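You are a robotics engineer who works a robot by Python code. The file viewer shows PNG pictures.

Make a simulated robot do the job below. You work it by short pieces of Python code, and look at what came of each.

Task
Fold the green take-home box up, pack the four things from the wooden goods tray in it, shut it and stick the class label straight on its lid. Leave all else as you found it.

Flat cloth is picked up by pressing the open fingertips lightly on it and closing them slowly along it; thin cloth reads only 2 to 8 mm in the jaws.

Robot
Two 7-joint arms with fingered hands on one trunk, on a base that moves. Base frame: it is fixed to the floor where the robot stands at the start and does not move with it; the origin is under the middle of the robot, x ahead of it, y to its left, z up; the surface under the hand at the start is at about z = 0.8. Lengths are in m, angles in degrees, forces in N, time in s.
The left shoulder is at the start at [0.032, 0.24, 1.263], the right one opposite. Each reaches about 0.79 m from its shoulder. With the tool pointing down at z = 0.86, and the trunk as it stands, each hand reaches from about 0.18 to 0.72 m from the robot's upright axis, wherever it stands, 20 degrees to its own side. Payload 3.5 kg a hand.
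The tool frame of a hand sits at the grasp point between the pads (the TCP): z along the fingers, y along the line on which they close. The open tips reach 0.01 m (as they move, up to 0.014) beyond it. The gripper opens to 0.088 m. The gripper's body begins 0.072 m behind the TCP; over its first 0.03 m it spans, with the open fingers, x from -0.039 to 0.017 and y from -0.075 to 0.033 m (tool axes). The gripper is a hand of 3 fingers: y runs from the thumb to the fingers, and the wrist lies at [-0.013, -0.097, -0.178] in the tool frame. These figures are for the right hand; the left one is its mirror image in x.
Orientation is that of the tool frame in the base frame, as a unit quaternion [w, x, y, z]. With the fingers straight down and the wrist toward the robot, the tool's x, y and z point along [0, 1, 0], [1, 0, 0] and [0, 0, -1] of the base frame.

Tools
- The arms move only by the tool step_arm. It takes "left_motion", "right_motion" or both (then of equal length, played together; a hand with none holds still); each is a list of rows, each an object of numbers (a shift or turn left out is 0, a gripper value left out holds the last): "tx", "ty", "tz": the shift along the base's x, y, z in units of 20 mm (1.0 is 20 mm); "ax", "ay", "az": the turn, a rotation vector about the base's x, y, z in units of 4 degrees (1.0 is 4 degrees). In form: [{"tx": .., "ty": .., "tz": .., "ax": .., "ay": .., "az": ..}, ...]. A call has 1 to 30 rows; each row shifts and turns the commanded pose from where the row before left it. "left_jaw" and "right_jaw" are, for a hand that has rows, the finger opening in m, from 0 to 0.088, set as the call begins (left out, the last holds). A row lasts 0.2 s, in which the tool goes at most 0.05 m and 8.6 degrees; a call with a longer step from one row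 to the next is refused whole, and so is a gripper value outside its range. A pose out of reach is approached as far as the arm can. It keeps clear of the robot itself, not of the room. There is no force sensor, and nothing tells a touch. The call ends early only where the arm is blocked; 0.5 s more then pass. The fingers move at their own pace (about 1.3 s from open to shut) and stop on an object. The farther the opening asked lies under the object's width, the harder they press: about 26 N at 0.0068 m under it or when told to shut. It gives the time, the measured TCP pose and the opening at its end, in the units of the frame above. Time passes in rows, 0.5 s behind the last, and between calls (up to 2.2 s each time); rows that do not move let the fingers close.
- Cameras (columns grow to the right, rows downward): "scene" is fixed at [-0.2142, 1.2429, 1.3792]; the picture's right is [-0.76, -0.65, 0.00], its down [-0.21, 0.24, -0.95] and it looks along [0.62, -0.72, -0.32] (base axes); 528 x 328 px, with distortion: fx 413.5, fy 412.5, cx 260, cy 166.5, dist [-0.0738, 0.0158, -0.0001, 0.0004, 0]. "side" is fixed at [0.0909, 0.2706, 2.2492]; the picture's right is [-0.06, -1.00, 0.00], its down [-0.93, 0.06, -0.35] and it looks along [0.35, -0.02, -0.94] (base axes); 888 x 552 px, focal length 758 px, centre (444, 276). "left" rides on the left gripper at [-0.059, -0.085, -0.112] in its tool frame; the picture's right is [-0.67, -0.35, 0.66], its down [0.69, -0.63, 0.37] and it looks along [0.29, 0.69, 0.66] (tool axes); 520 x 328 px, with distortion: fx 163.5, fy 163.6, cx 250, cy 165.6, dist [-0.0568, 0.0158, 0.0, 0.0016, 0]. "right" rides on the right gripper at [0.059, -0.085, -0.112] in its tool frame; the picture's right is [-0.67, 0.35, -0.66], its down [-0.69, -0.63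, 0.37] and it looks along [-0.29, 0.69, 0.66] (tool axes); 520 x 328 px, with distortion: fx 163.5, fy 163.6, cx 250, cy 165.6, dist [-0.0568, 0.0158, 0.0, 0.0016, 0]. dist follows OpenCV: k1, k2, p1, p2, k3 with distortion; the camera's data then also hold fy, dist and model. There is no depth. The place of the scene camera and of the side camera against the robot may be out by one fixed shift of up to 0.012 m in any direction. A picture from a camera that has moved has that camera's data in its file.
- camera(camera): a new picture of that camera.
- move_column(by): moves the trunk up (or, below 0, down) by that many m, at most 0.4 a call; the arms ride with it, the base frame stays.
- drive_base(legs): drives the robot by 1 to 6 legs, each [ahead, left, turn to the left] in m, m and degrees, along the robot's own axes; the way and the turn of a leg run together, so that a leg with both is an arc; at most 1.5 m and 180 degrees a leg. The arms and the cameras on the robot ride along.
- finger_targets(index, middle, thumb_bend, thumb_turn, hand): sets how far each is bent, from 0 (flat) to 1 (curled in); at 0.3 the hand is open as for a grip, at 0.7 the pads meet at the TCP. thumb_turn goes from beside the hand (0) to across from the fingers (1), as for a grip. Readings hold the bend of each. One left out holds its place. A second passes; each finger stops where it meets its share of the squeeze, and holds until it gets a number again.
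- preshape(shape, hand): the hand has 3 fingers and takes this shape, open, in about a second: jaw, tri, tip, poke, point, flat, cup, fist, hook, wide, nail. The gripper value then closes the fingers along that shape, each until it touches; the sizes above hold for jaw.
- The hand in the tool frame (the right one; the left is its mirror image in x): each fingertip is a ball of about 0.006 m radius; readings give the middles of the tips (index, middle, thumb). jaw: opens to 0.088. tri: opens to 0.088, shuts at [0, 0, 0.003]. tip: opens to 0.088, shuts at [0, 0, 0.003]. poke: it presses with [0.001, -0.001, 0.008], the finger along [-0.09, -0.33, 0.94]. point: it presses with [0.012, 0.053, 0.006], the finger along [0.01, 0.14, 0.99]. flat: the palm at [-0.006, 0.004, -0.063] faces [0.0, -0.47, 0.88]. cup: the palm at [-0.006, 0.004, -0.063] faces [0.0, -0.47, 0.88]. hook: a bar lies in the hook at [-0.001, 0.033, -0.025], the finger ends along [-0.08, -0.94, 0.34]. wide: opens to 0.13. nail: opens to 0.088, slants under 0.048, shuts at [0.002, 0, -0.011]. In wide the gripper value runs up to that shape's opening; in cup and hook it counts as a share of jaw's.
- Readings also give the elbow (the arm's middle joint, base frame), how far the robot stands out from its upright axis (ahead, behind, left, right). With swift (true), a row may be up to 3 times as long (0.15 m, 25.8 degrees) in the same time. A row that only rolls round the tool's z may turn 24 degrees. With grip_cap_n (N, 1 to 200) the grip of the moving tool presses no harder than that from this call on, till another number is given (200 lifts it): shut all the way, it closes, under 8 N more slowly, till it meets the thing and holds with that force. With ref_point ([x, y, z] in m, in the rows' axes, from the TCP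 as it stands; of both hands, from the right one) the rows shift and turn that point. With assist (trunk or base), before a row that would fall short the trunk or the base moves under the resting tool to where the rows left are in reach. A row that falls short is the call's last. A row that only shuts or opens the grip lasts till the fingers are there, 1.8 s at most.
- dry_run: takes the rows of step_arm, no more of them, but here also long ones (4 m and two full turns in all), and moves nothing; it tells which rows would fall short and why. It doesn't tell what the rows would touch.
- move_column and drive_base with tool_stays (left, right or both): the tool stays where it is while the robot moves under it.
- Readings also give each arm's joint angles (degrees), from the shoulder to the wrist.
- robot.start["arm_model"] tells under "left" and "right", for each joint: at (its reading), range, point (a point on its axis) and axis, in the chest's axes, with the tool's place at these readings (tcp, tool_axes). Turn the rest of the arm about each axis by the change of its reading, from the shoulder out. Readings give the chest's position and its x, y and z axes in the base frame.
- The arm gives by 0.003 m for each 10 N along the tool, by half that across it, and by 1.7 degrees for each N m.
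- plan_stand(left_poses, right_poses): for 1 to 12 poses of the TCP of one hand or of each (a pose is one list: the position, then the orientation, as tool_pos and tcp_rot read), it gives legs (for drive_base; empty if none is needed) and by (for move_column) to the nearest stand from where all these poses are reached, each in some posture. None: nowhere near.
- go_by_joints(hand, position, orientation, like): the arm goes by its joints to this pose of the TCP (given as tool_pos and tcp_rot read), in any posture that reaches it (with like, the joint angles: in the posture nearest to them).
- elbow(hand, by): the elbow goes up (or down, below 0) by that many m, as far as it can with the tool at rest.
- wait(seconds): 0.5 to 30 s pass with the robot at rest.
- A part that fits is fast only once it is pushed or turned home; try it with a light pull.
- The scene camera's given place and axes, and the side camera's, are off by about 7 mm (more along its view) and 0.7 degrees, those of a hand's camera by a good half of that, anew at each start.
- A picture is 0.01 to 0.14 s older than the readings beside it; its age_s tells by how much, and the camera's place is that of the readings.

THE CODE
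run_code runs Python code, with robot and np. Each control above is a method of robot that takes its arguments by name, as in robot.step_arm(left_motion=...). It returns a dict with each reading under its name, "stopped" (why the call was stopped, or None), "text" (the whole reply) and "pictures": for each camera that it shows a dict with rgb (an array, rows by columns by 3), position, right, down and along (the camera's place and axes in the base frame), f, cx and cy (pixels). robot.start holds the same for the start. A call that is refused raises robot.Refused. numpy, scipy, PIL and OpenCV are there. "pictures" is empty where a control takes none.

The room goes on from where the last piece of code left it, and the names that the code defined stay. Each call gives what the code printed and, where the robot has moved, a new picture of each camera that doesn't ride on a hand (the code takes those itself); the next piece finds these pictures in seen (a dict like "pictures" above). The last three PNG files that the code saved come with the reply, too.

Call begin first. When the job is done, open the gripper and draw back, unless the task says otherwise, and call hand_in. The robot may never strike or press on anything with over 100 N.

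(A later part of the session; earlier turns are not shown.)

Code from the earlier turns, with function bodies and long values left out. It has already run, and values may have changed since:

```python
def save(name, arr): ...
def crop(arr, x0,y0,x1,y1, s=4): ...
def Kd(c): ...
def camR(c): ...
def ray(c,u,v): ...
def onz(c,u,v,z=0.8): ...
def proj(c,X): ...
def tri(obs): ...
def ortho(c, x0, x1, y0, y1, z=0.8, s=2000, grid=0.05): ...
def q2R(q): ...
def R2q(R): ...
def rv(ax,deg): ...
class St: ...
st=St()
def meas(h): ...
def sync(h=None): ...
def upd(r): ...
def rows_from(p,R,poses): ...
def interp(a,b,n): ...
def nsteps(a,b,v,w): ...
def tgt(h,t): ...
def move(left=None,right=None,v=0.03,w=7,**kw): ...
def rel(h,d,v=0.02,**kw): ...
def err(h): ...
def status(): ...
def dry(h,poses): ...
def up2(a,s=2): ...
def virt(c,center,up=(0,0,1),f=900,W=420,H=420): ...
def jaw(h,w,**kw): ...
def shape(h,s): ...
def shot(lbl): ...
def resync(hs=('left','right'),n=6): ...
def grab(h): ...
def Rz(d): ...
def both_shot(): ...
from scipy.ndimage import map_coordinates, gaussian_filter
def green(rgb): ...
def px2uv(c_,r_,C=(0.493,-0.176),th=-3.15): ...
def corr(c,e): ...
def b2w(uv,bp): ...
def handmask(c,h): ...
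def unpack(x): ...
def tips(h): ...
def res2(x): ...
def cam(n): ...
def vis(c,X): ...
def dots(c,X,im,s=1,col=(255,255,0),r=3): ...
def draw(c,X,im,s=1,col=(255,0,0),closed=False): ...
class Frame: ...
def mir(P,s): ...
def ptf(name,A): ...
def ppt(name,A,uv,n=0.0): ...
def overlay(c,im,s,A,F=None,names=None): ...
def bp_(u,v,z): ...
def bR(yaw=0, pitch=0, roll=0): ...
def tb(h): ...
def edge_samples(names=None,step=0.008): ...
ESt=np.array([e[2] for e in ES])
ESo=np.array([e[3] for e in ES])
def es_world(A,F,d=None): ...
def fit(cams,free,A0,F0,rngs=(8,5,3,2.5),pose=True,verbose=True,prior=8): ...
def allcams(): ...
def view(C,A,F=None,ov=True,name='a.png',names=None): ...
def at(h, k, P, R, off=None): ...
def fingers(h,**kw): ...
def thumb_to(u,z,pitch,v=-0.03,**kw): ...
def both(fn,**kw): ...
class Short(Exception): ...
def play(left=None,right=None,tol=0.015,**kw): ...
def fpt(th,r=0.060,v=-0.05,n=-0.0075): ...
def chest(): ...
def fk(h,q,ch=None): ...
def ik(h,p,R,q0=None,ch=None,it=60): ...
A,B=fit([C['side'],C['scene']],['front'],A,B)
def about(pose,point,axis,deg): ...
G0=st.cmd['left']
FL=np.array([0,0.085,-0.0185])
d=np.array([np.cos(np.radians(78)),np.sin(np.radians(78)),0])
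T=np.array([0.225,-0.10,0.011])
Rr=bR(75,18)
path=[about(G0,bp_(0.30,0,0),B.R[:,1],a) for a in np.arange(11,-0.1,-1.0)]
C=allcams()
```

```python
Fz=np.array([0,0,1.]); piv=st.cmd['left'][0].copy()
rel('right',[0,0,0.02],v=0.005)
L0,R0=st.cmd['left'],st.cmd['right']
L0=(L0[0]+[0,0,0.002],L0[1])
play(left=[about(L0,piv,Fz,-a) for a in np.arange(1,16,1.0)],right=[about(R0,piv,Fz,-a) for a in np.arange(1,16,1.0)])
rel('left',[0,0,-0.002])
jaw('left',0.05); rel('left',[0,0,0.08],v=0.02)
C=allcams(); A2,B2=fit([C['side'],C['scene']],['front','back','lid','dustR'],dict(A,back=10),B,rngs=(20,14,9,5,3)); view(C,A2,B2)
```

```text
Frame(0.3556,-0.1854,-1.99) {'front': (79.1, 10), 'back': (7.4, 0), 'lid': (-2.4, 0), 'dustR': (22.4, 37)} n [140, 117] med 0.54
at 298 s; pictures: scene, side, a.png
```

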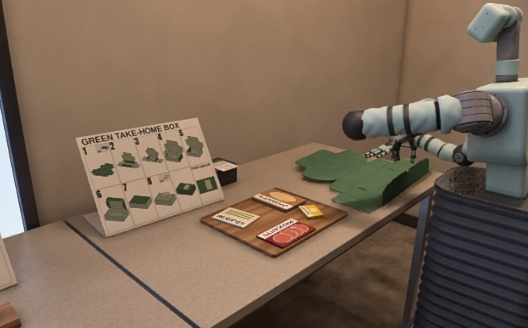

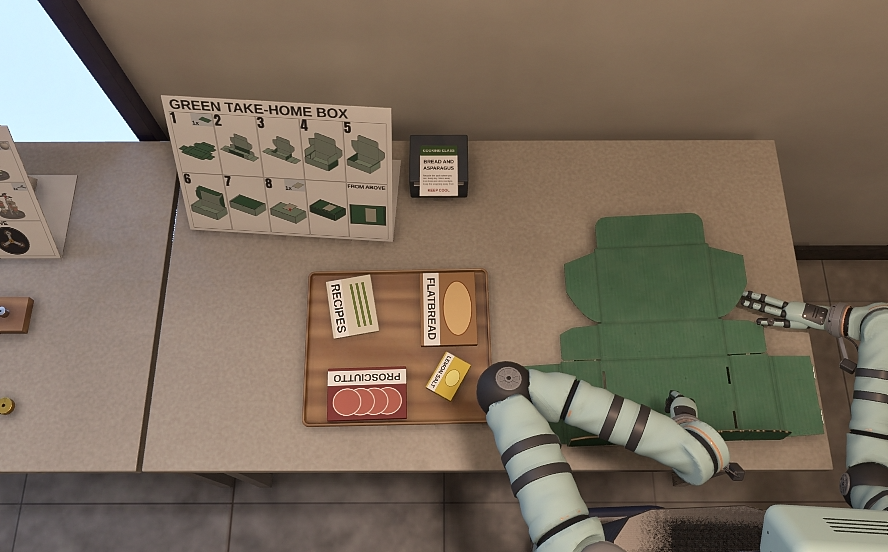

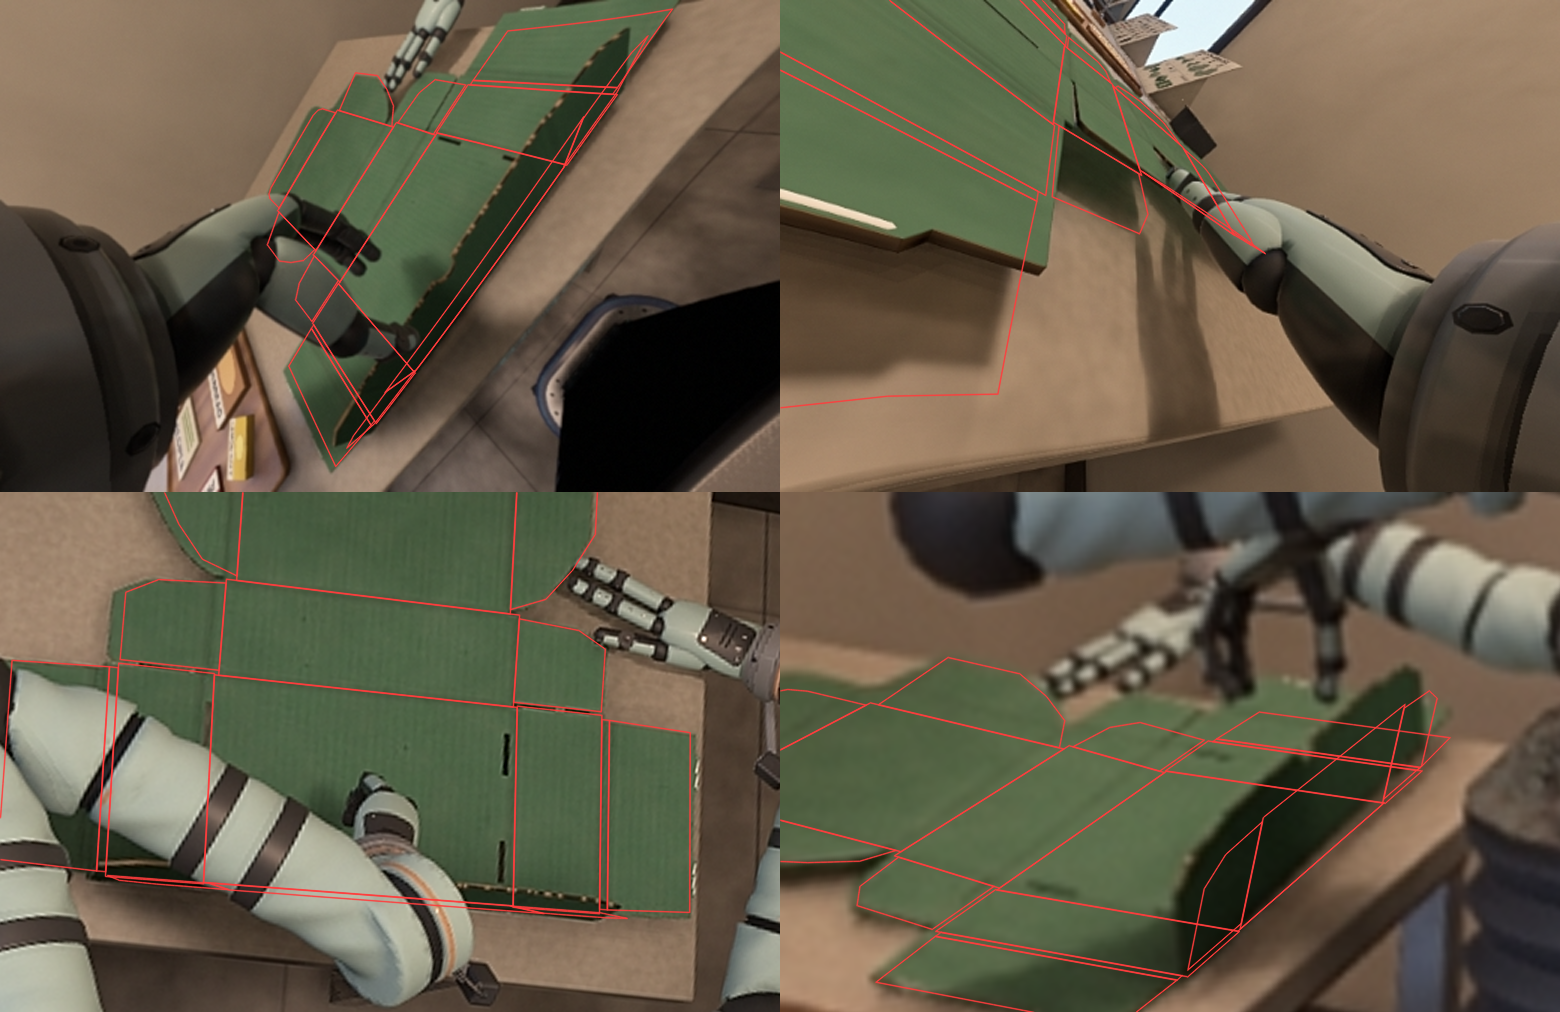

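```python
B=Frame(0.356,-0.181,-1.8); print(tb('right'))
jaw('left',0.075)
move(left=(bp_(-0.005,0.04,0.11),bR(-70)))
move(left=bp_(-0.005,0.04,0.035),v=0.02)
move(left=bp_(-0.005,0.04,0.007),right=st.cmd['right'][0]+B.R@np.array([0.008,0.008,-0.008]),v=0.004); status(); print(tb('right'))
C=allcams(); A,B=fit(list(C.values()),['front','back','lid','dustR'],dict(front=95,back=12,dustR=8),B,rngs=(14,9,5,3)); view(C,A,B)
```

```text
[[ 175.7 -160.3   35.8]
 [ 196.  -161.9   32.6]
 [ 135.2 -182.2   39.9]]
left [ 0.3539 -0.1398  0.812 ] err [1.6 1.1 5. ] [-0.6 -0.4  0.2] open 0.0741 q [44.5, 41.8, -56.6, 116.4, 70.0, -68.1, 21.6] elb [0.2322, 0.23, 0.9758]
right [ 0.5049 -0.4055  0.7814] err [0.3 0.6 2.3] [-0.  -0.1  0.2] open 0.0003 q [31.2, 12.6, 19.7, 75.4, 88.4, -100.8, -40.9] elb [0.1607, -0.4612, 0.8957]
[[ 182.8 -152.    29.1]
 [ 201.9 -154.4   23.4]
 [ 142.3 -174.    33.3]]
Frame(0.3542,-0.1714,-1.32) {'front': (95.7, 115), 'back': (10.8, 1), 'lid': (-2.5, 17), 'dustR': (9.0, 43)} n [267, 209, 140, 102] med 0.5
at 304 s; pictures: scene, side, a.png
```

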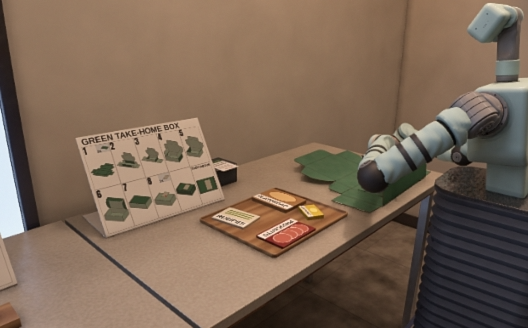

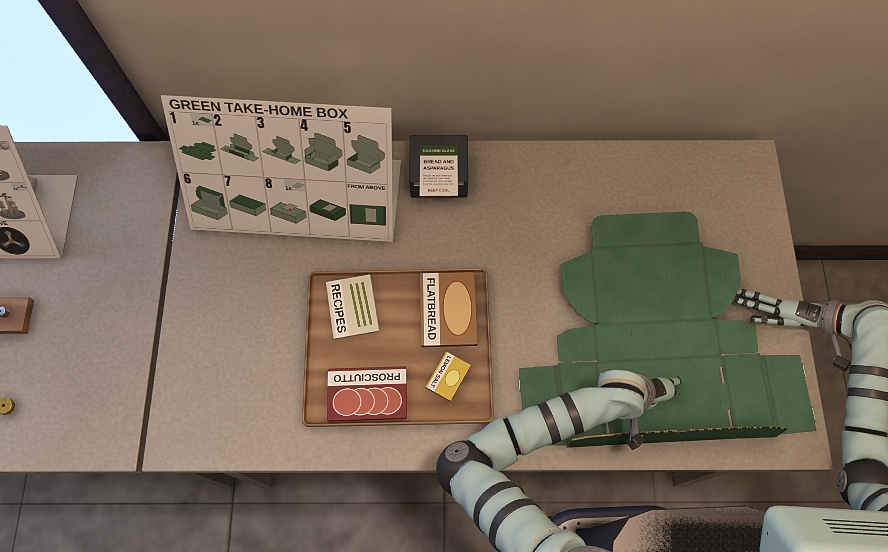

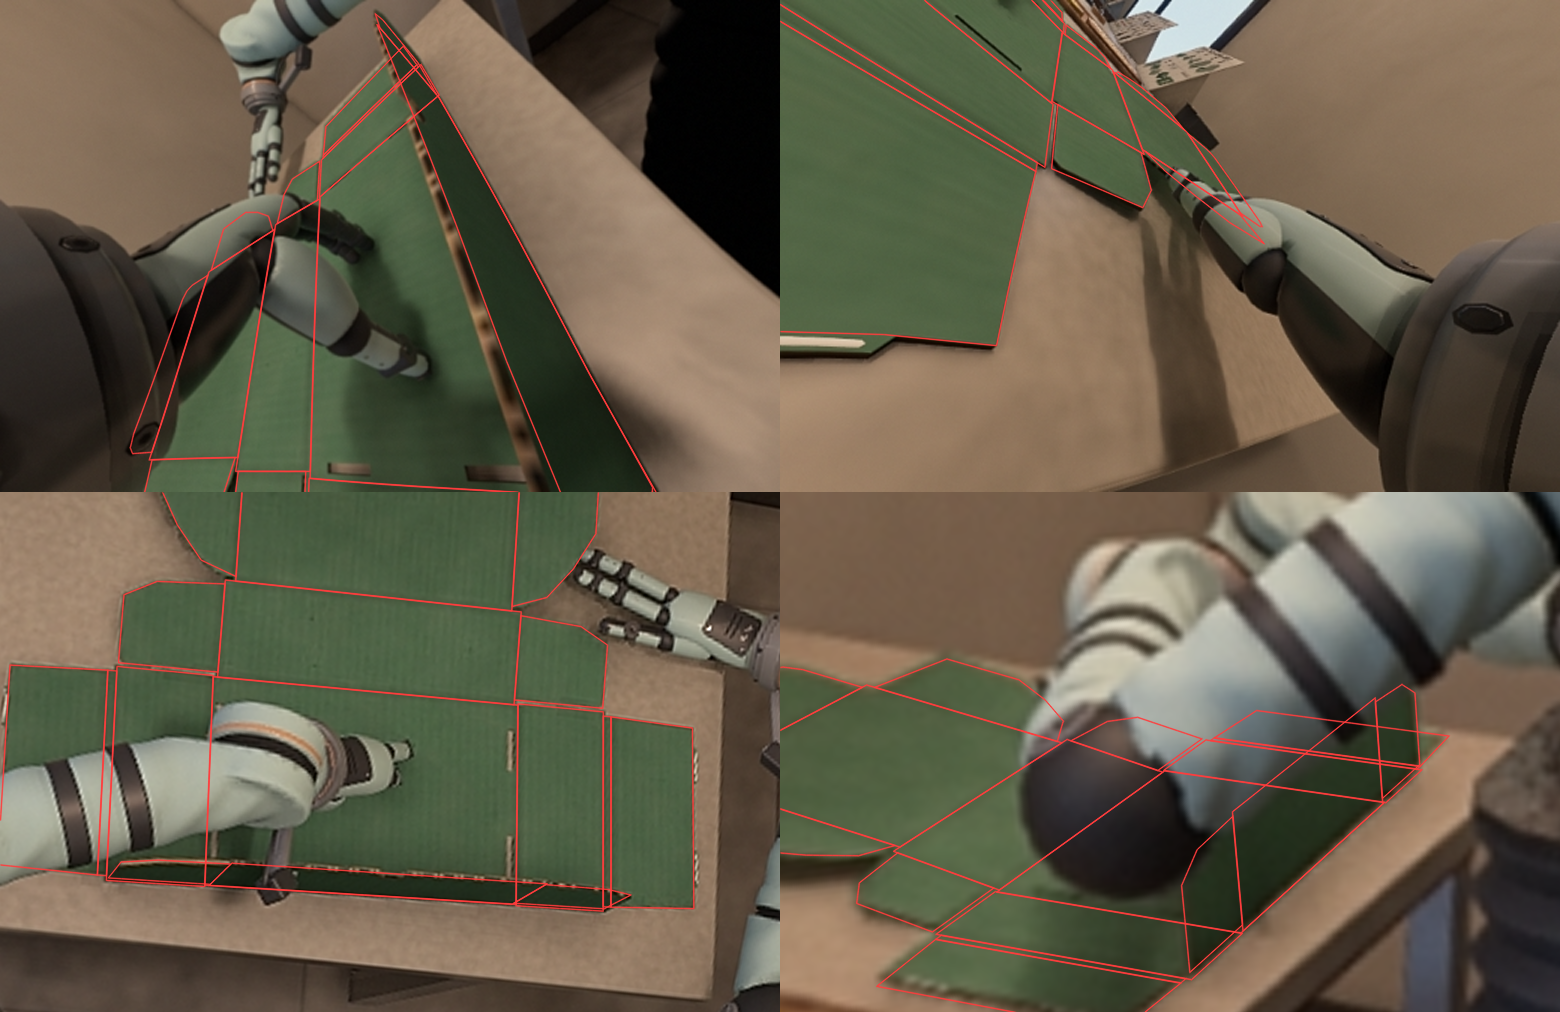

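```python
print(tb('right'))
move(right=at('right',0,bp_(0.205,-0.15,0.032),bR(68,27),FL),v=0.003,w=2); print(tb('right'),err('right'))
C=allcams(); A,B=fit(list(C.values()),['back','lid','dustR'],A,B,rngs=(9,5,3))
ims=[]
for n,f in(('side',5000),('scene',6000),('left',900)):
    ims.append(virt(C[n],bp_(0.2,-0.16,0.03),up=(1,0,0) if n=='side' else (0,0,1),f=f,W=480,H=400)['rgb'])
save('a.png',np.hstack(ims))
```

```text
[[ 183.5 -163.2   29.1]
 [ 202.6 -165.7   23.4]
 [ 142.8 -184.8   33.3]]
[[ 193.6 -151.8   34.2]
 [ 215.2 -151.4   31.1]
 [ 157.6 -177.4   35.1]] (array([-0.1, -0.6,  1.6]), array([ 0.2, -0. ,  0.1]))
Frame(0.3559,-0.1708,1.04) {'back': (9.9, 10), 'lid': (-2.9, 20), 'dustR': (21.7, 39)} n [270, 210, 145, 100] med 0.58
at 307 s; pictures: scene, side, a.png
```

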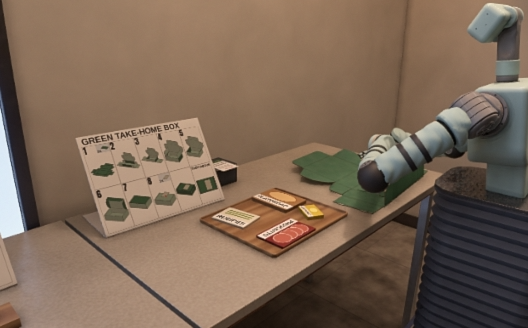

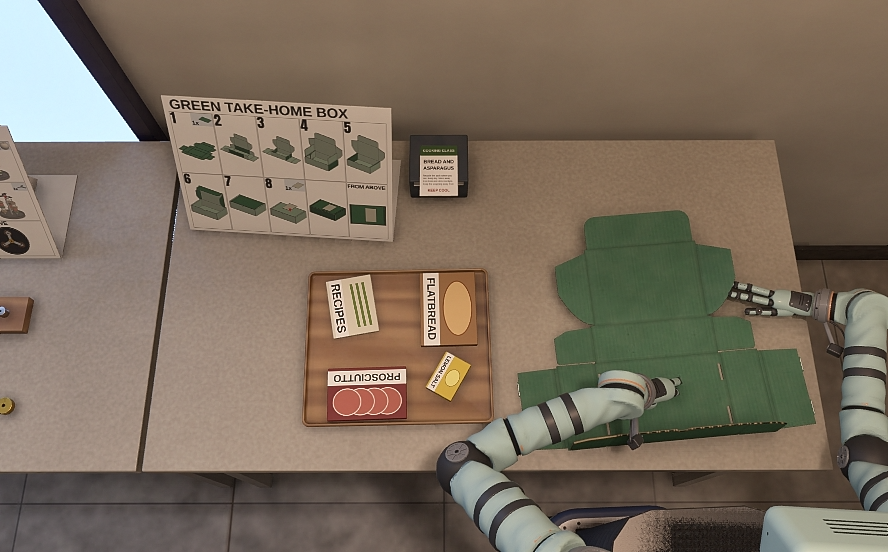

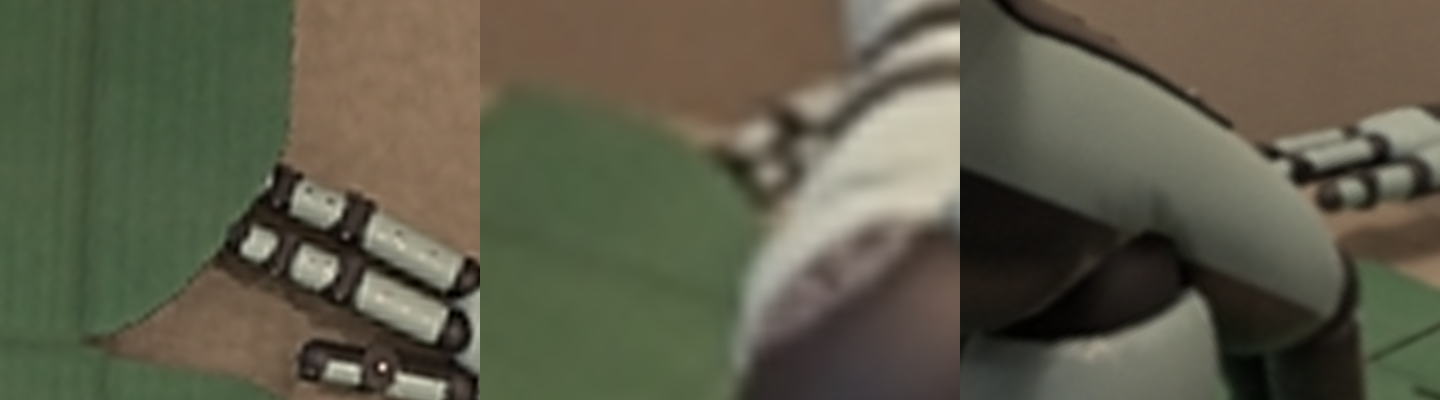

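```python
move(right=st.cmd['right'][0]+B.R@np.array([0.006,-0.004,0.0]),v=0.003)
fingers('right',index=0.17); print(st.last['right_fingertips'],tb('right'))
move(right=st.cmd['right'][0]+B.R@np.array([0.006,0.022,0.0]),v=0.003); print(tb('right'),err('right'))
C=allcams(); A,B=fit(list(C.values()),['back','lid','dustR'],A,B,rngs=(9,5,3))
ims=[]
for n,f in(('side',5000),('scene',6000),('right',500)):
    ims.append(virt(C[n],bp_(0.2,-0.16,0.03),up=(1,0,0) if n=='side' else (0,0,1),f=f,W=480,H=400)['rgb'])
save('a.png',np.hstack(ims))
```

```text
[[0.0066, 0.0819, -0.0212], [-0.0096, 0.0878, -0.0136], [0.0339, 0.0479, -0.039]] [[ 192.4 -162.8   34. ]
 [ 210.8 -161.3   29.9]
 [ 152.  -186.9   34.5]]
[[ 203.1 -142.2   36.8]
 [ 223.7 -143.4   33.4]
 [ 160.2 -165.3   36. ]] (array([-0.7,  0.5,  2.3]), array([ 0.4,  0.1, -0.4]))
Frame(0.3604,-0.1691,5.08) {'back': (7.6, 8), 'lid': (0.4, 18), 'dustR': (23.6, 44)} n [272, 206, 132, 88] med 0.65
at 312 s; pictures: scene, side, a.png
```

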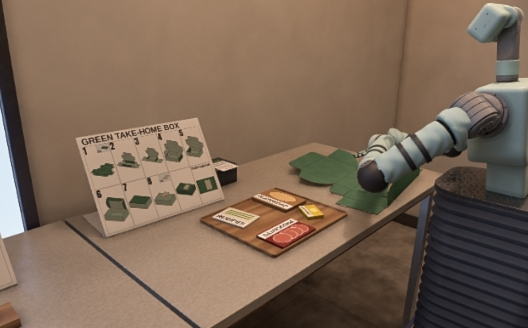

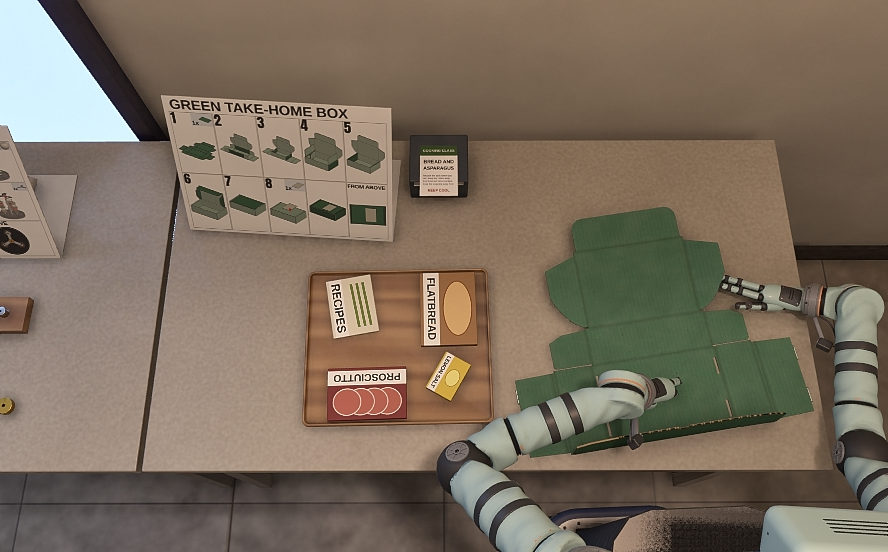

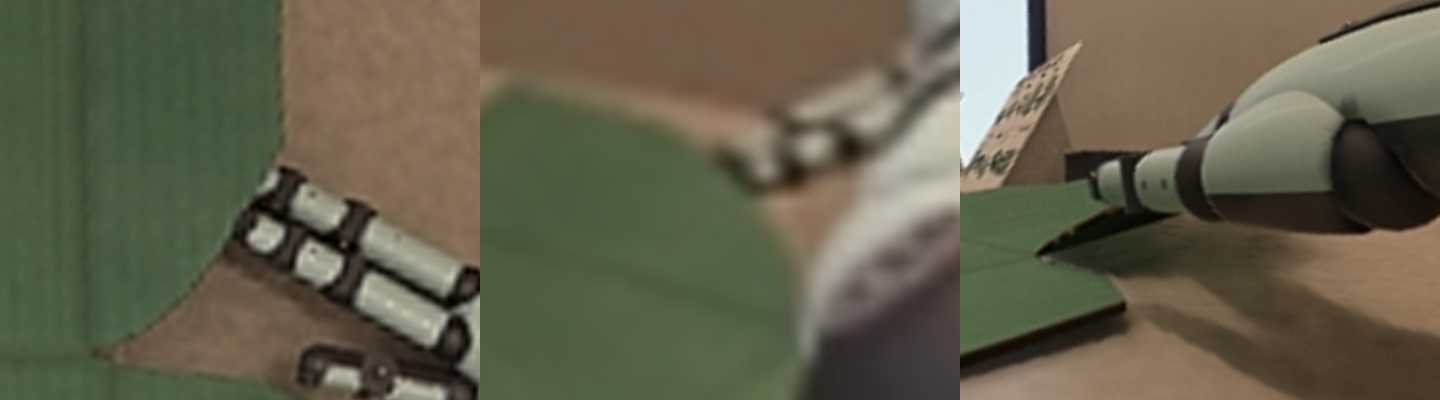

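```python
print(tb('right'))
fw=st.cmd['right'][1]@np.array([0,0.88,0.47]); fw[2]=0; fw/=np.linalg.norm(fw)
rel('right',-0.009*fw,v=0.003)
fingers('right',index=0.25); print(st.last['right_fingertips'],st.last['right_bend'],tb('right'))
C=allcams(); A,B=fit(list(C.values()),['back','lid','dustR'],A,B,rngs=(9,5,3))
def zoom3(C,P,name='a.png',fs=(('side',5000),('scene',6000),('right',500))):
    save(name,np.hstack([virt(C[n],P,up=(1,0,0) if n=='side' else (0,0,1),f=f,W=480,H=400)['rgb'] for n,f in fs]))
zoom3(C,bp_(0.2,-0.16,0.03))
```

```text
[[ 188.  -157.5   36.8]
 [ 208.4 -160.2   33.4]
 [ 143.6 -177.5   36. ]]
[[0.0042, 0.0698, -0.0099], [-0.0099, 0.095, -0.0231], [0.0339, 0.0479, -0.039]] [0.12, 0.0, 0.32, 0.0] [[ 182.2 -169.3   18.7]
 [ 202.5 -161.7   41.9]
 [ 140.5 -183.8   34.8]]
Frame(0.3602,-0.1696,5.05) {'back': (12.4, 6), 'lid': (2.1, 13), 'dustR': (21.0, 44)} n [273, 211, 125, 105] med 0.58
at 314 s; pictures: scene, side, a.png
```

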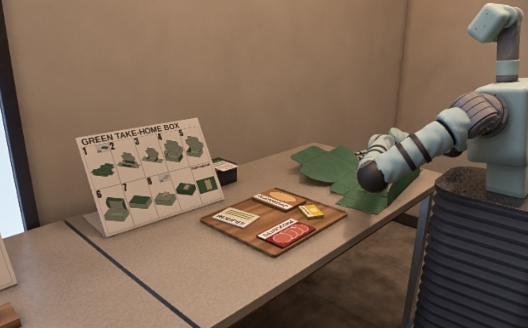

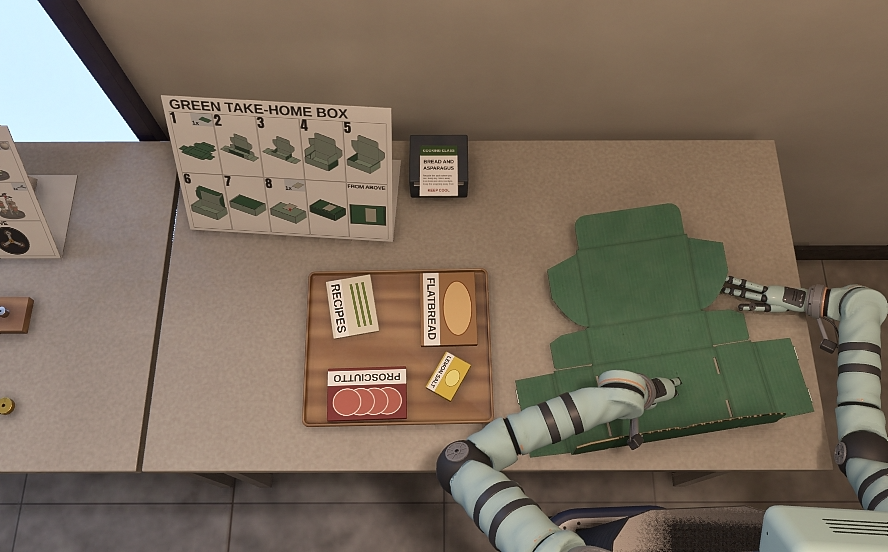

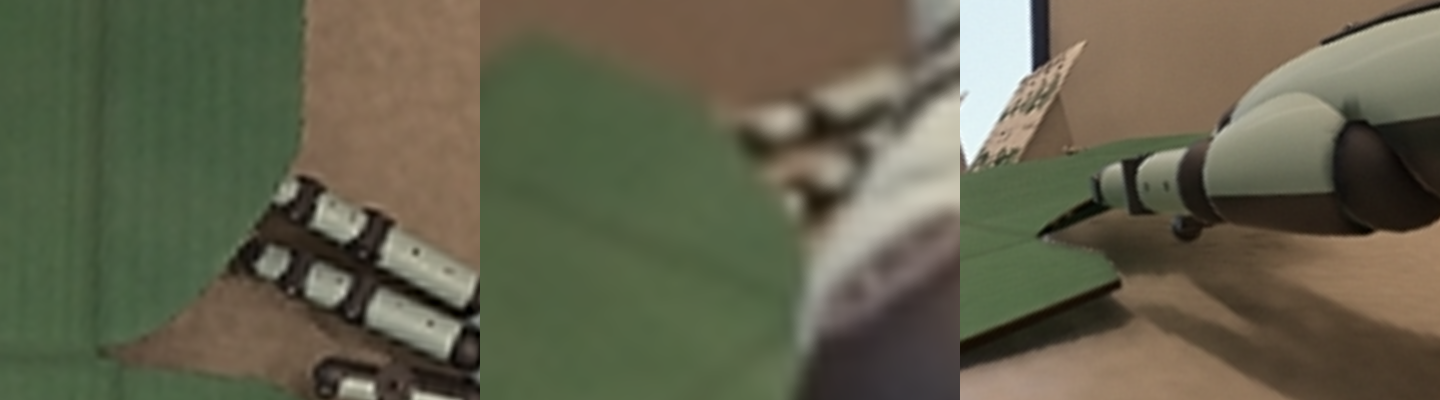

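```python
fingers('right',index=0.10); print(st.last['right_fingertips'],st.last['right_bend'])
MF=np.array([-0.0095,0.094,-0.022])
move(right=at('right',1,bp_(0.232,-0.150,0.042),bR(64,24,-12),MF),v=0.004,w=2); print(tb('right'),err('right'))
move(right=at('right',1,bp_(0.24,-0.125,0.042),bR(64,22,-12),MF),v=0.004,w=2); print(tb('right'),err('right'))
C=allcams(); A,B=fit(list(C.values()),['back','lid','dustR'],A,B,rngs=(9,5,3))
zoom3(C,bp_(0.2,-0.16,0.03)); status()
```

```text
[[0.0073, 0.0719, -0.0119], [-0.0103, 0.0939, -0.0218], [0.0339, 0.0479, -0.039]] [0.09, 0.0, 0.32, 0.0]
[[ 213.3 -155.5   22.5]
 [ 232.6 -149.2   43.1]
 [ 171.5 -169.    31.9]] (array([0.4, 1.6, 1.7]), array([ 0. ,  0. , -0.1]))
[[ 219.6 -133.6   23.7]
 [ 239.1 -126.8   43.8]
 [ 177.4 -147.5   33.5]] (array([-0.6, -0.6,  1.7]), array([ 0.6, -0.1, -0. ]))
Frame(0.3600,-0.1693,4.91) {'back': (16.0, 8), 'lid': (1.5, 14), 'dustR': (19.6, 43)} n [270, 206, 134, 81] med 0.58
left [ 0.3519 -0.1397  0.8112] err [-0.4  1.2  4.2] [-0.8 -0.2 -0. ] open 0.0747 q [44.5, 41.8, -56.6, 116.4, 70.1, -68.0, 21.5] elb [0.2322, 0.2286, 0.9784]
right [ 0.5772 -0.3451  0.7867] err [-0.6 -0.6  1.7] [ 0.6 -0.1 -0. ] open 0.0308 q [41.5, 11.9, 12.1, 59.0, 86.5, -82.8, -62.5] elb [0.2098, -0.4462, 0.9253]
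at 319 s; pictures: scene, side, a.png
```

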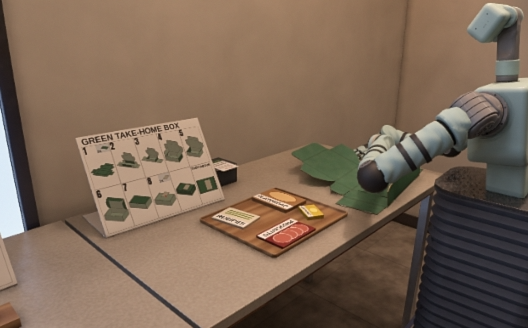

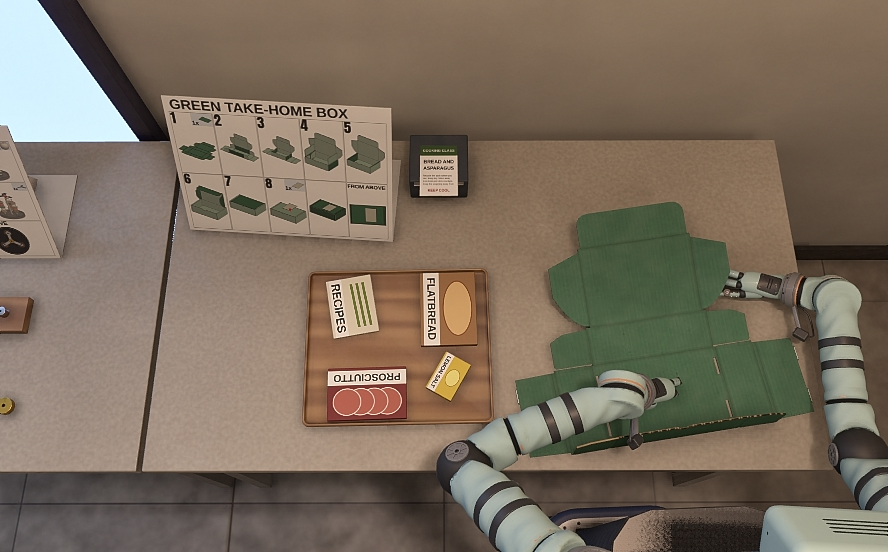

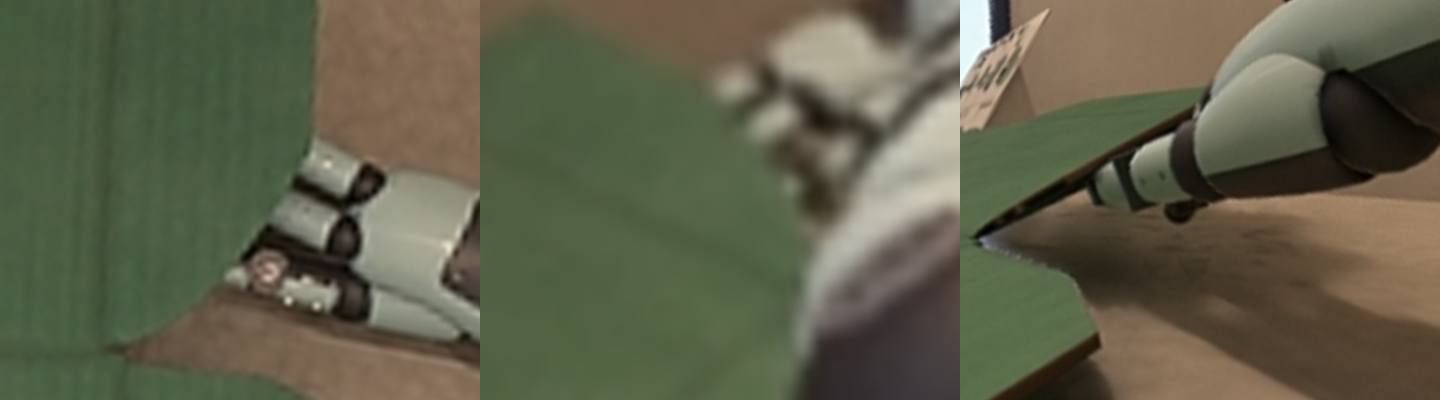

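```python
def lidpose(th,r,v,yaw,pit,roll,n=-0.008):
    P=B.w(ppt('back',{'back':th},[0.079+r,v],n)[0])
    return at('right',1,P,bR(yaw,pit,roll),MF)
keys_=[(19,0.165,-0.11,65,22,-14),(26,0.16,-0.09,66,20,-20),(45,0.155,-0.075,72,16,-32),(70,0.15,-0.065,80,14,-42),(95,0.145,-0.06,86,12,-45)]
q=None
for k in keys_:
    P_,R_=lidpose(*k); q,e,pts=ik('right',P_,R_,q); print(k,round(e,4),np.round(q),'elb',B.l(pts[3]),'wr',B.l(pts[5]),'cam',B.l(P_+R_@[0.059,-0.085,-0.112]))
def keypath(fn,keys,ns):
    out=[]
    for a,b,n in zip(keys[:-1],keys[1:],ns):
        for t in np.arange(1,n+1)/n: out.append(fn(*(np.array(a)*(1-t)+np.array(b)*t)))
    return out
print(dry('right',[lidpose(*k) for k in keys_]))
move(right=lidpose(*keys_[0]),v=0.004,w=2)
play(right=keypath(lidpose,keys_[:3],[6,8])); status()
C=allcams(); A,B=fit(list(C.values()),['back','lid','dustR'],dict(A,back=45),B,rngs=(14,9,5,3)); view(C,A)
```

```text
(19, 0.165, -0.11, 65, 22, -14) 0.0 [ 41.  11.  11.  61.  84. -81. -63.] elb [-0.1751 -0.2553  0.1225] wr [ 0.1074 -0.3074  0.117 ] cam [ 0.0763 -0.2471  0.0462]
(26, 0.16, -0.09, 66, 20, -20) 0.0001 [ 36.   8.   8.  74.  78. -79. -59.] elb [-0.1965 -0.2453  0.1053] wr [ 0.0869 -0.2796  0.1378] cam [ 0.0625 -0.2241  0.0607]
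(45, 0.155, -0.075, 72, 16, -32) 0.0 [ 31.   8.   5.  92.  73. -81. -56.] elb [-0.2219 -0.2454  0.0906] wr [ 0.0502 -0.26    0.1815] cam [ 0.0371 -0.2164  0.0946]
(70, 0.15, -0.065, 80, 14, -42) 0.0 [ 24.  10.   3. 107.  76. -85. -59.] elb [-0.2554 -0.2539  0.0772] wr [ 0.0004 -0.2578  0.208 ] cam [-0.0027 -0.2218  0.1168]
(95, 0.145, -0.06, 86, 12, -45) 0.0 [ 17.  12.   2. 118.  82. -89. -59.] elb [-0.2937 -0.2677  0.0682] wr [-0.048  -0.2621  0.217 ] cam [-0.0499 -0.23    0.1243]
every row is in reach
right fingertips at the last pose, as now bent (base frame): [[0.435, -0.239, 0.924], [0.44, -0.222, 0.947], [0.397, -0.264, 0.92]]
left [ 0.3522 -0.1392  0.811 ] err [-0.1  1.7  4. ] [-0.7 -0.5  0.1] open 0.0719 q [44.3, 41.8, -56.6, 116.4, 69.9, -67.8, 21.4] elb [0.2328, 0.2286, 0.9781]
right [ 0.5464 -0.3088  0.8574] err [1.9 1.  0.6] [0.5 0.1 0.1] open 0.029 q [30.5, 12.1, 0.8, 92.2, 74.4, -77.9, -54.6] elb [0.1589, -0.4524, 0.8924]
Frame(0.3604,-0.1650,7.73) {'back': (61.0, 0), 'lid': (-35.6, 37), 'dustR': (29.8, 2)} n [190, 120, 119, 8] med 0.68
at 323 s; pictures: scene, side, a.png
```

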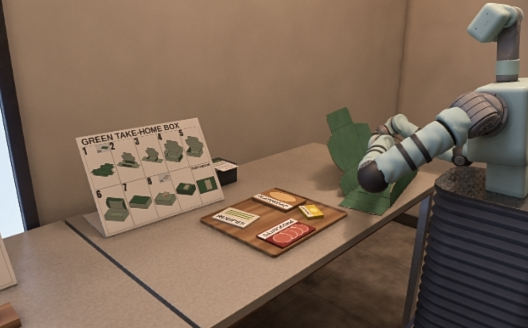

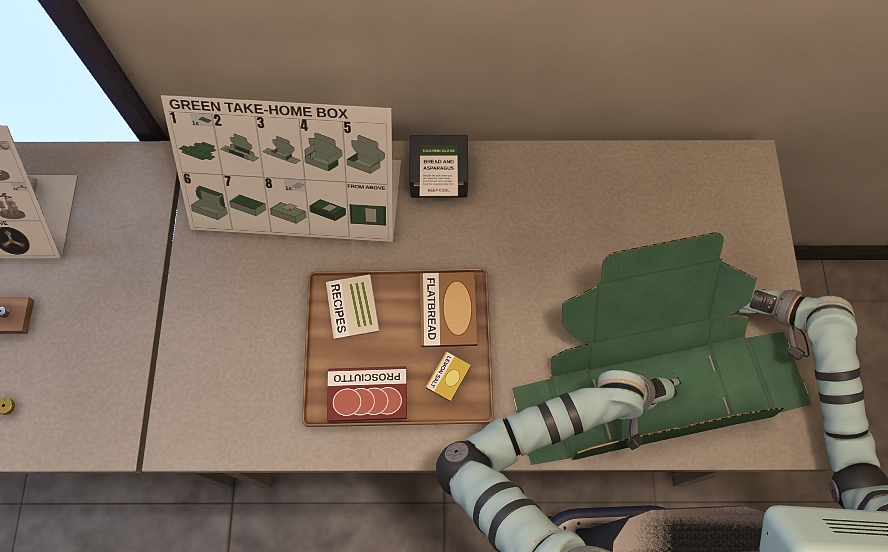

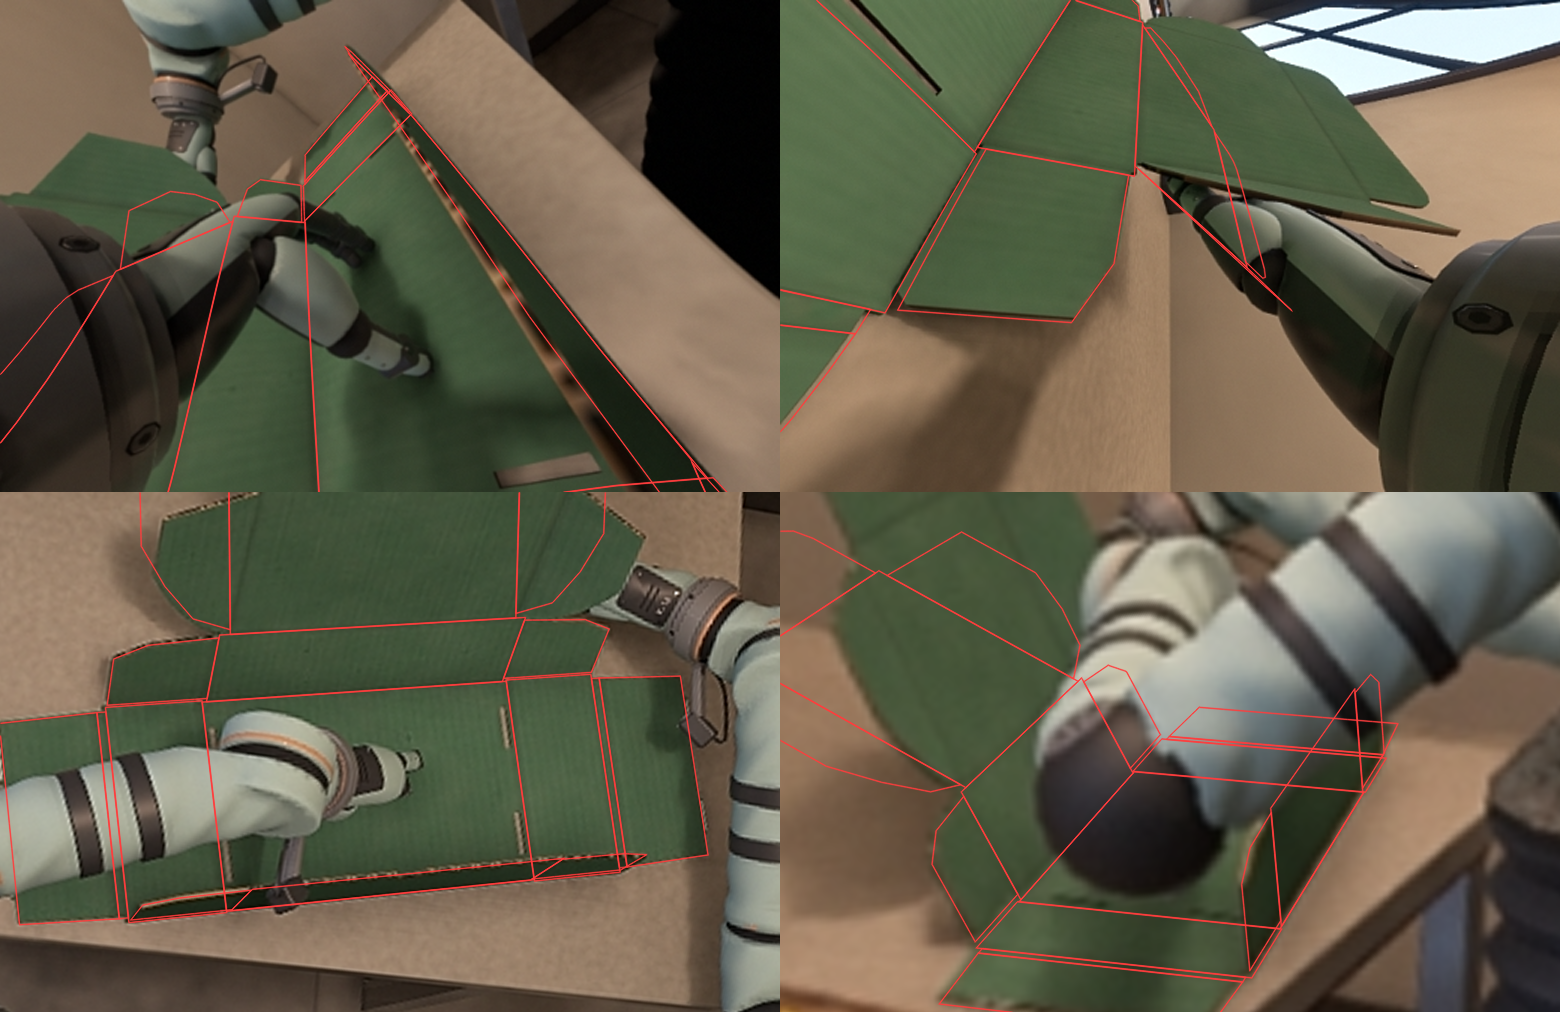

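```python
def gmask(c):
    f=c['rgb'].astype(float)
    a=gaussian_filter(f[...,1]/(f[...,0]+6),0.5); b=gaussian_filter(f[...,1]/(f[...,2]+6),0.5)
    return np.clip((a-0.88)/0.14,0,1)*np.clip((b-1.05)/0.1,0,1)
def score(cams,Ms,A,F):
    X=es_world(A,F); Xt=es_world(A,F,ESt*1e-3); Xn=es_world(A,F,ESo*1e-3); S=0
    for c,m in zip(cams,Ms):
        p=proj(c,X); pt=proj(c,Xt)-p; pn=proj(c,Xn)-p; H,W=m.shape
        ok=vis(c,X)&(p[:,0]>3)&(p[:,0]<W-3)&(p[:,1]>3)&(p[:,1]<H-3)
        n=np.c_[-pt[:,1],pt[:,0]]; n/=np.linalg.norm(n,axis=1)[:,None]+1e-12; n*=np.sign((n*pn).sum(1))[:,None]
        p=p[ok]; n=n[ok]; g=lambda t: map_coordinates(m,[p[:,1]+n[:,1]*t,p[:,0]+n[:,0]*t],order=1,mode='nearest')
        S+=np.clip(g(-2)-g(2),0,1).sum()
    return S
def scan(cams,A,F,spec):
    Ms=[gmask(c) for c in cams]; A=dict(A)
    for k,(lo,hi) in spec.items():
        vals=np.arange(lo,hi+.1,2.5); sc=[score(cams,Ms,dict(A,**{k:a}),F) for a in vals]; A[k]=float(vals[int(np.argmax(sc))])
    return A
def est(C,A,F,spec,use=None,pose=True,rngs=(6,4,3)):
    cams=[C[k] for k in (use or C)]
    return fit(cams,list(spec),scan(cams,A,F,spec),F,rngs=rngs,pose=pose)
A,B=est(C,A,B,dict(lid=(-30,30),dustR=(-10,60))); print(tb('right'))
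upd(robot.elbow(hand='right',by=0.05)); status()
keys_=[(45,0.155,-0.075,69,16,-32),(65,0.155,-0.065,78,14,-42),(88,0.155,-0.06,84,12,-45)]
play(right=keypath(lidpose,keys_,[9,10])); status()
C=allcams(); A,B=est(C,A,B,dict(back=(80,115),lid=(-20,40),dustR=(-10,70))); view(C,A); print(tb('right'))
```

```text
Frame(0.3602,-0.1647,7.70) {'lid': (3.9, 5), 'dustR': (33.3, 56)} n [249, 179, 141, 47] med 0.52
[[ 174.8  -95.2   87.2]
 [ 192.6  -92.8   98.9]
 [ 134.2 -112.9   84.9]]
left [ 0.3521 -0.1391  0.811 ] err [-0.2  1.8  4. ] [-0.7 -0.5  0.1] open 0.0719 q [44.4, 41.9, -56.5, 116.5, 69.9, -67.9, 21.5] elb [0.2307, 0.2275, 0.9779]
right [ 0.5458 -0.3083  0.8592] err [1.3 1.5 2.4] [ 0.  0. -0.] open 0.0295 q [34.6, 34.0, -22.6, 92.9, 79.2, -53.6, -47.0] elb [0.1745, -0.5447, 0.9434]
left [ 0.3522 -0.1405  0.8115] err [-0.1  0.4  4.5] [-0.9 -0.4 -0.4] open 0.0729 q [44.5, 41.8, -56.6, 116.4, 70.3, -67.8, 21.1] elb [0.2307, 0.2275, 0.9779]
right [ 0.4718 -0.2976  0.9171] err [0.6 1.2 2.3] [ 0.   0.2 -0.2] open 0.0273 q [27.5, 43.2, -21.9, 115.2, 80.2, -54.3, -50.7] elb [0.1351, -0.591, 0.9467]
Frame(0.3583,-0.1652,4.42) {'back': (102.1, 37), 'lid': (6.3, 63), 'dustR': (18.8, 50)} n [290, 159, 141, 31] med 0.37
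[[ 88.6 -65.7 137.4]
 [102.4 -57.7 151.7]
 [ 55.9 -92.5 133. ]]
at 328 s; pictures: scene, side, a.png
```

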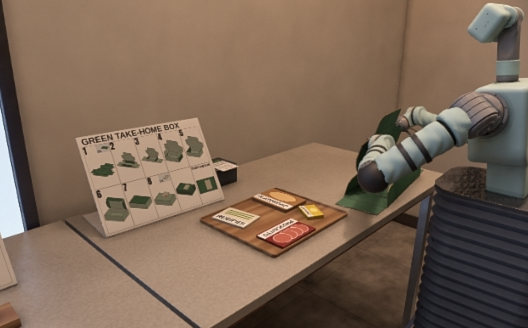

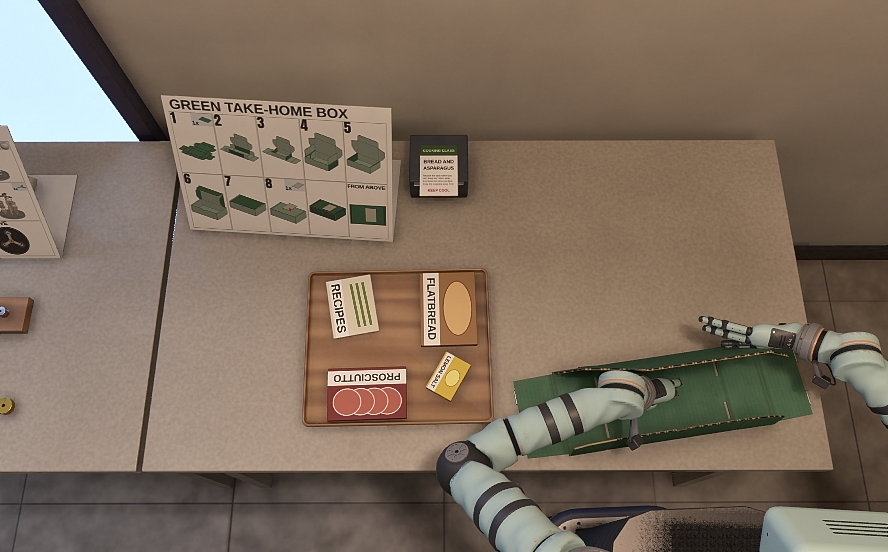

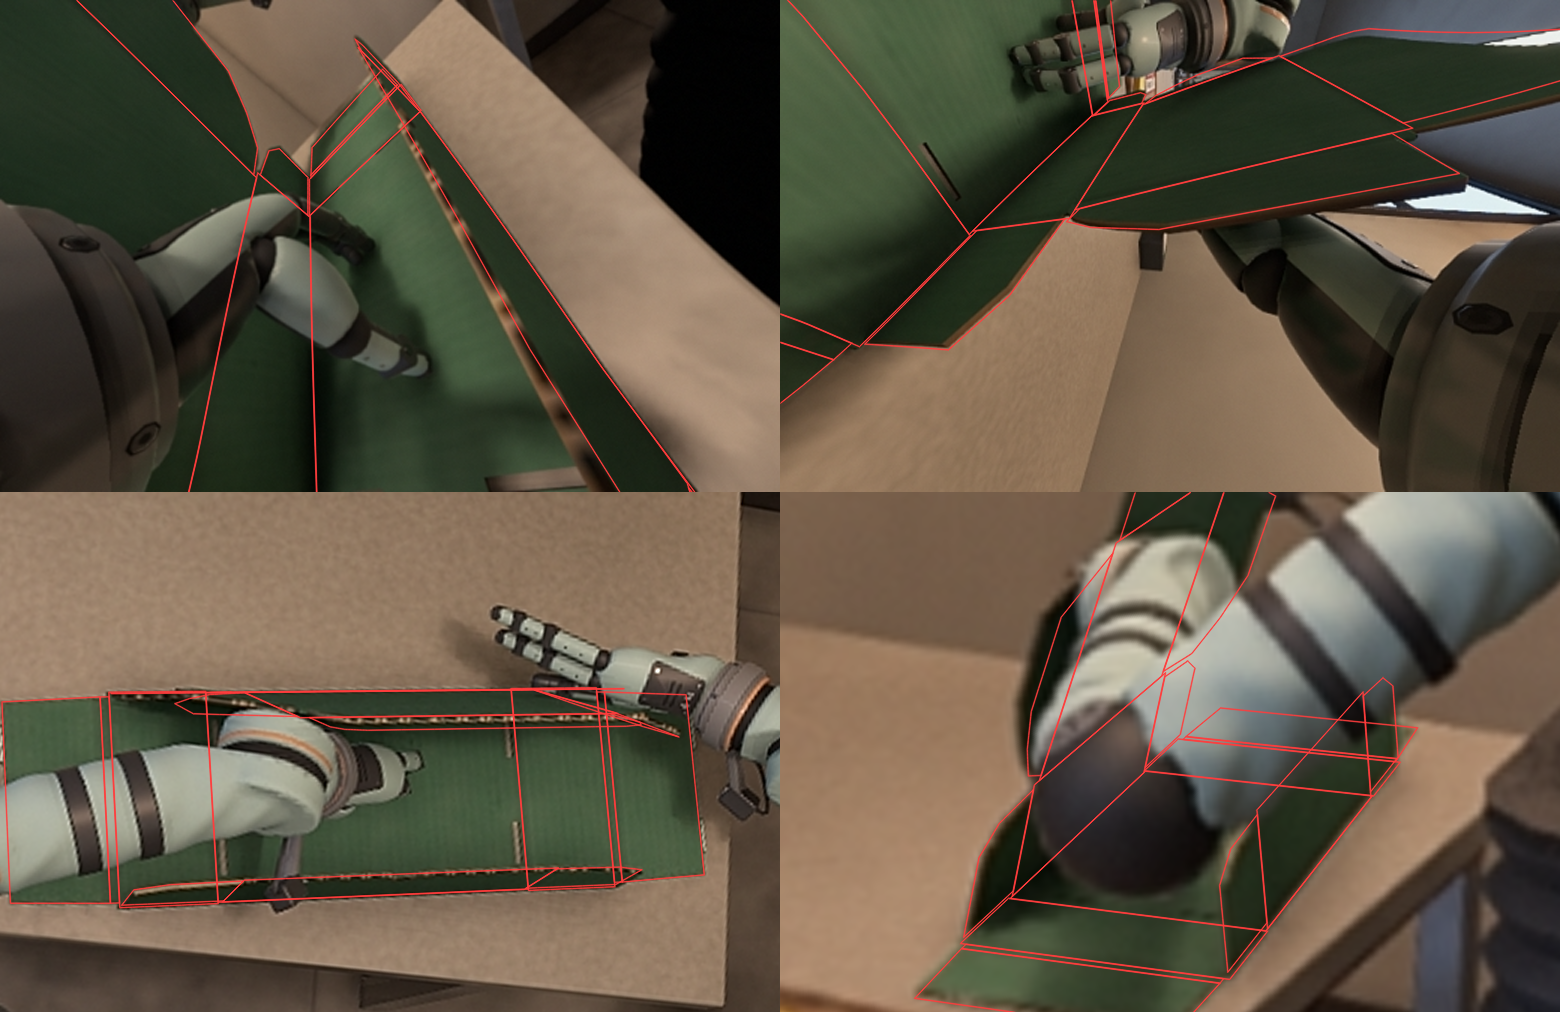

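```python
upd(robot.wait(seconds=3)); C=allcams(); A,B=fit(list(C.values()),['back','lid','dustR','dustL'],A,B)
keys_=[(88,0.155,-0.06,86,12,-45),(65,0.155,-0.065,80,14,-42),(42,0.155,-0.075,72,16,-32)]
play(right=keypath(lidpose,keys_,[6,6]))
C=allcams(); A,B=est(C,A,B,dict(back=(45,90),lid=(-20,20),dustR=(-10,50),dustL=(-20,20))); print(tb('right'))
```

```text
Frame(0.3582,-0.1649,4.38) {'back': (102.3, 37), 'lid': (5.9, 66), 'dustR': (18.9, 42), 'dustL': (0.1, 8)} n [297, 86, 133, 25] med 0.29
Frame(0.3583,-0.1649,4.44) {'back': (74.6, 0), 'lid': (-1.8, 5), 'dustR': (18.7, 68), 'dustL': (-1.7, 48)} n [245, 212, 146, 42] med 0.54
[[ 183.4  -82.5   81.5]
 [ 200.9  -79.3   93.3]
 [ 142.9 -101.2   79.3]]
at 335 s; pictures: scene, side
```

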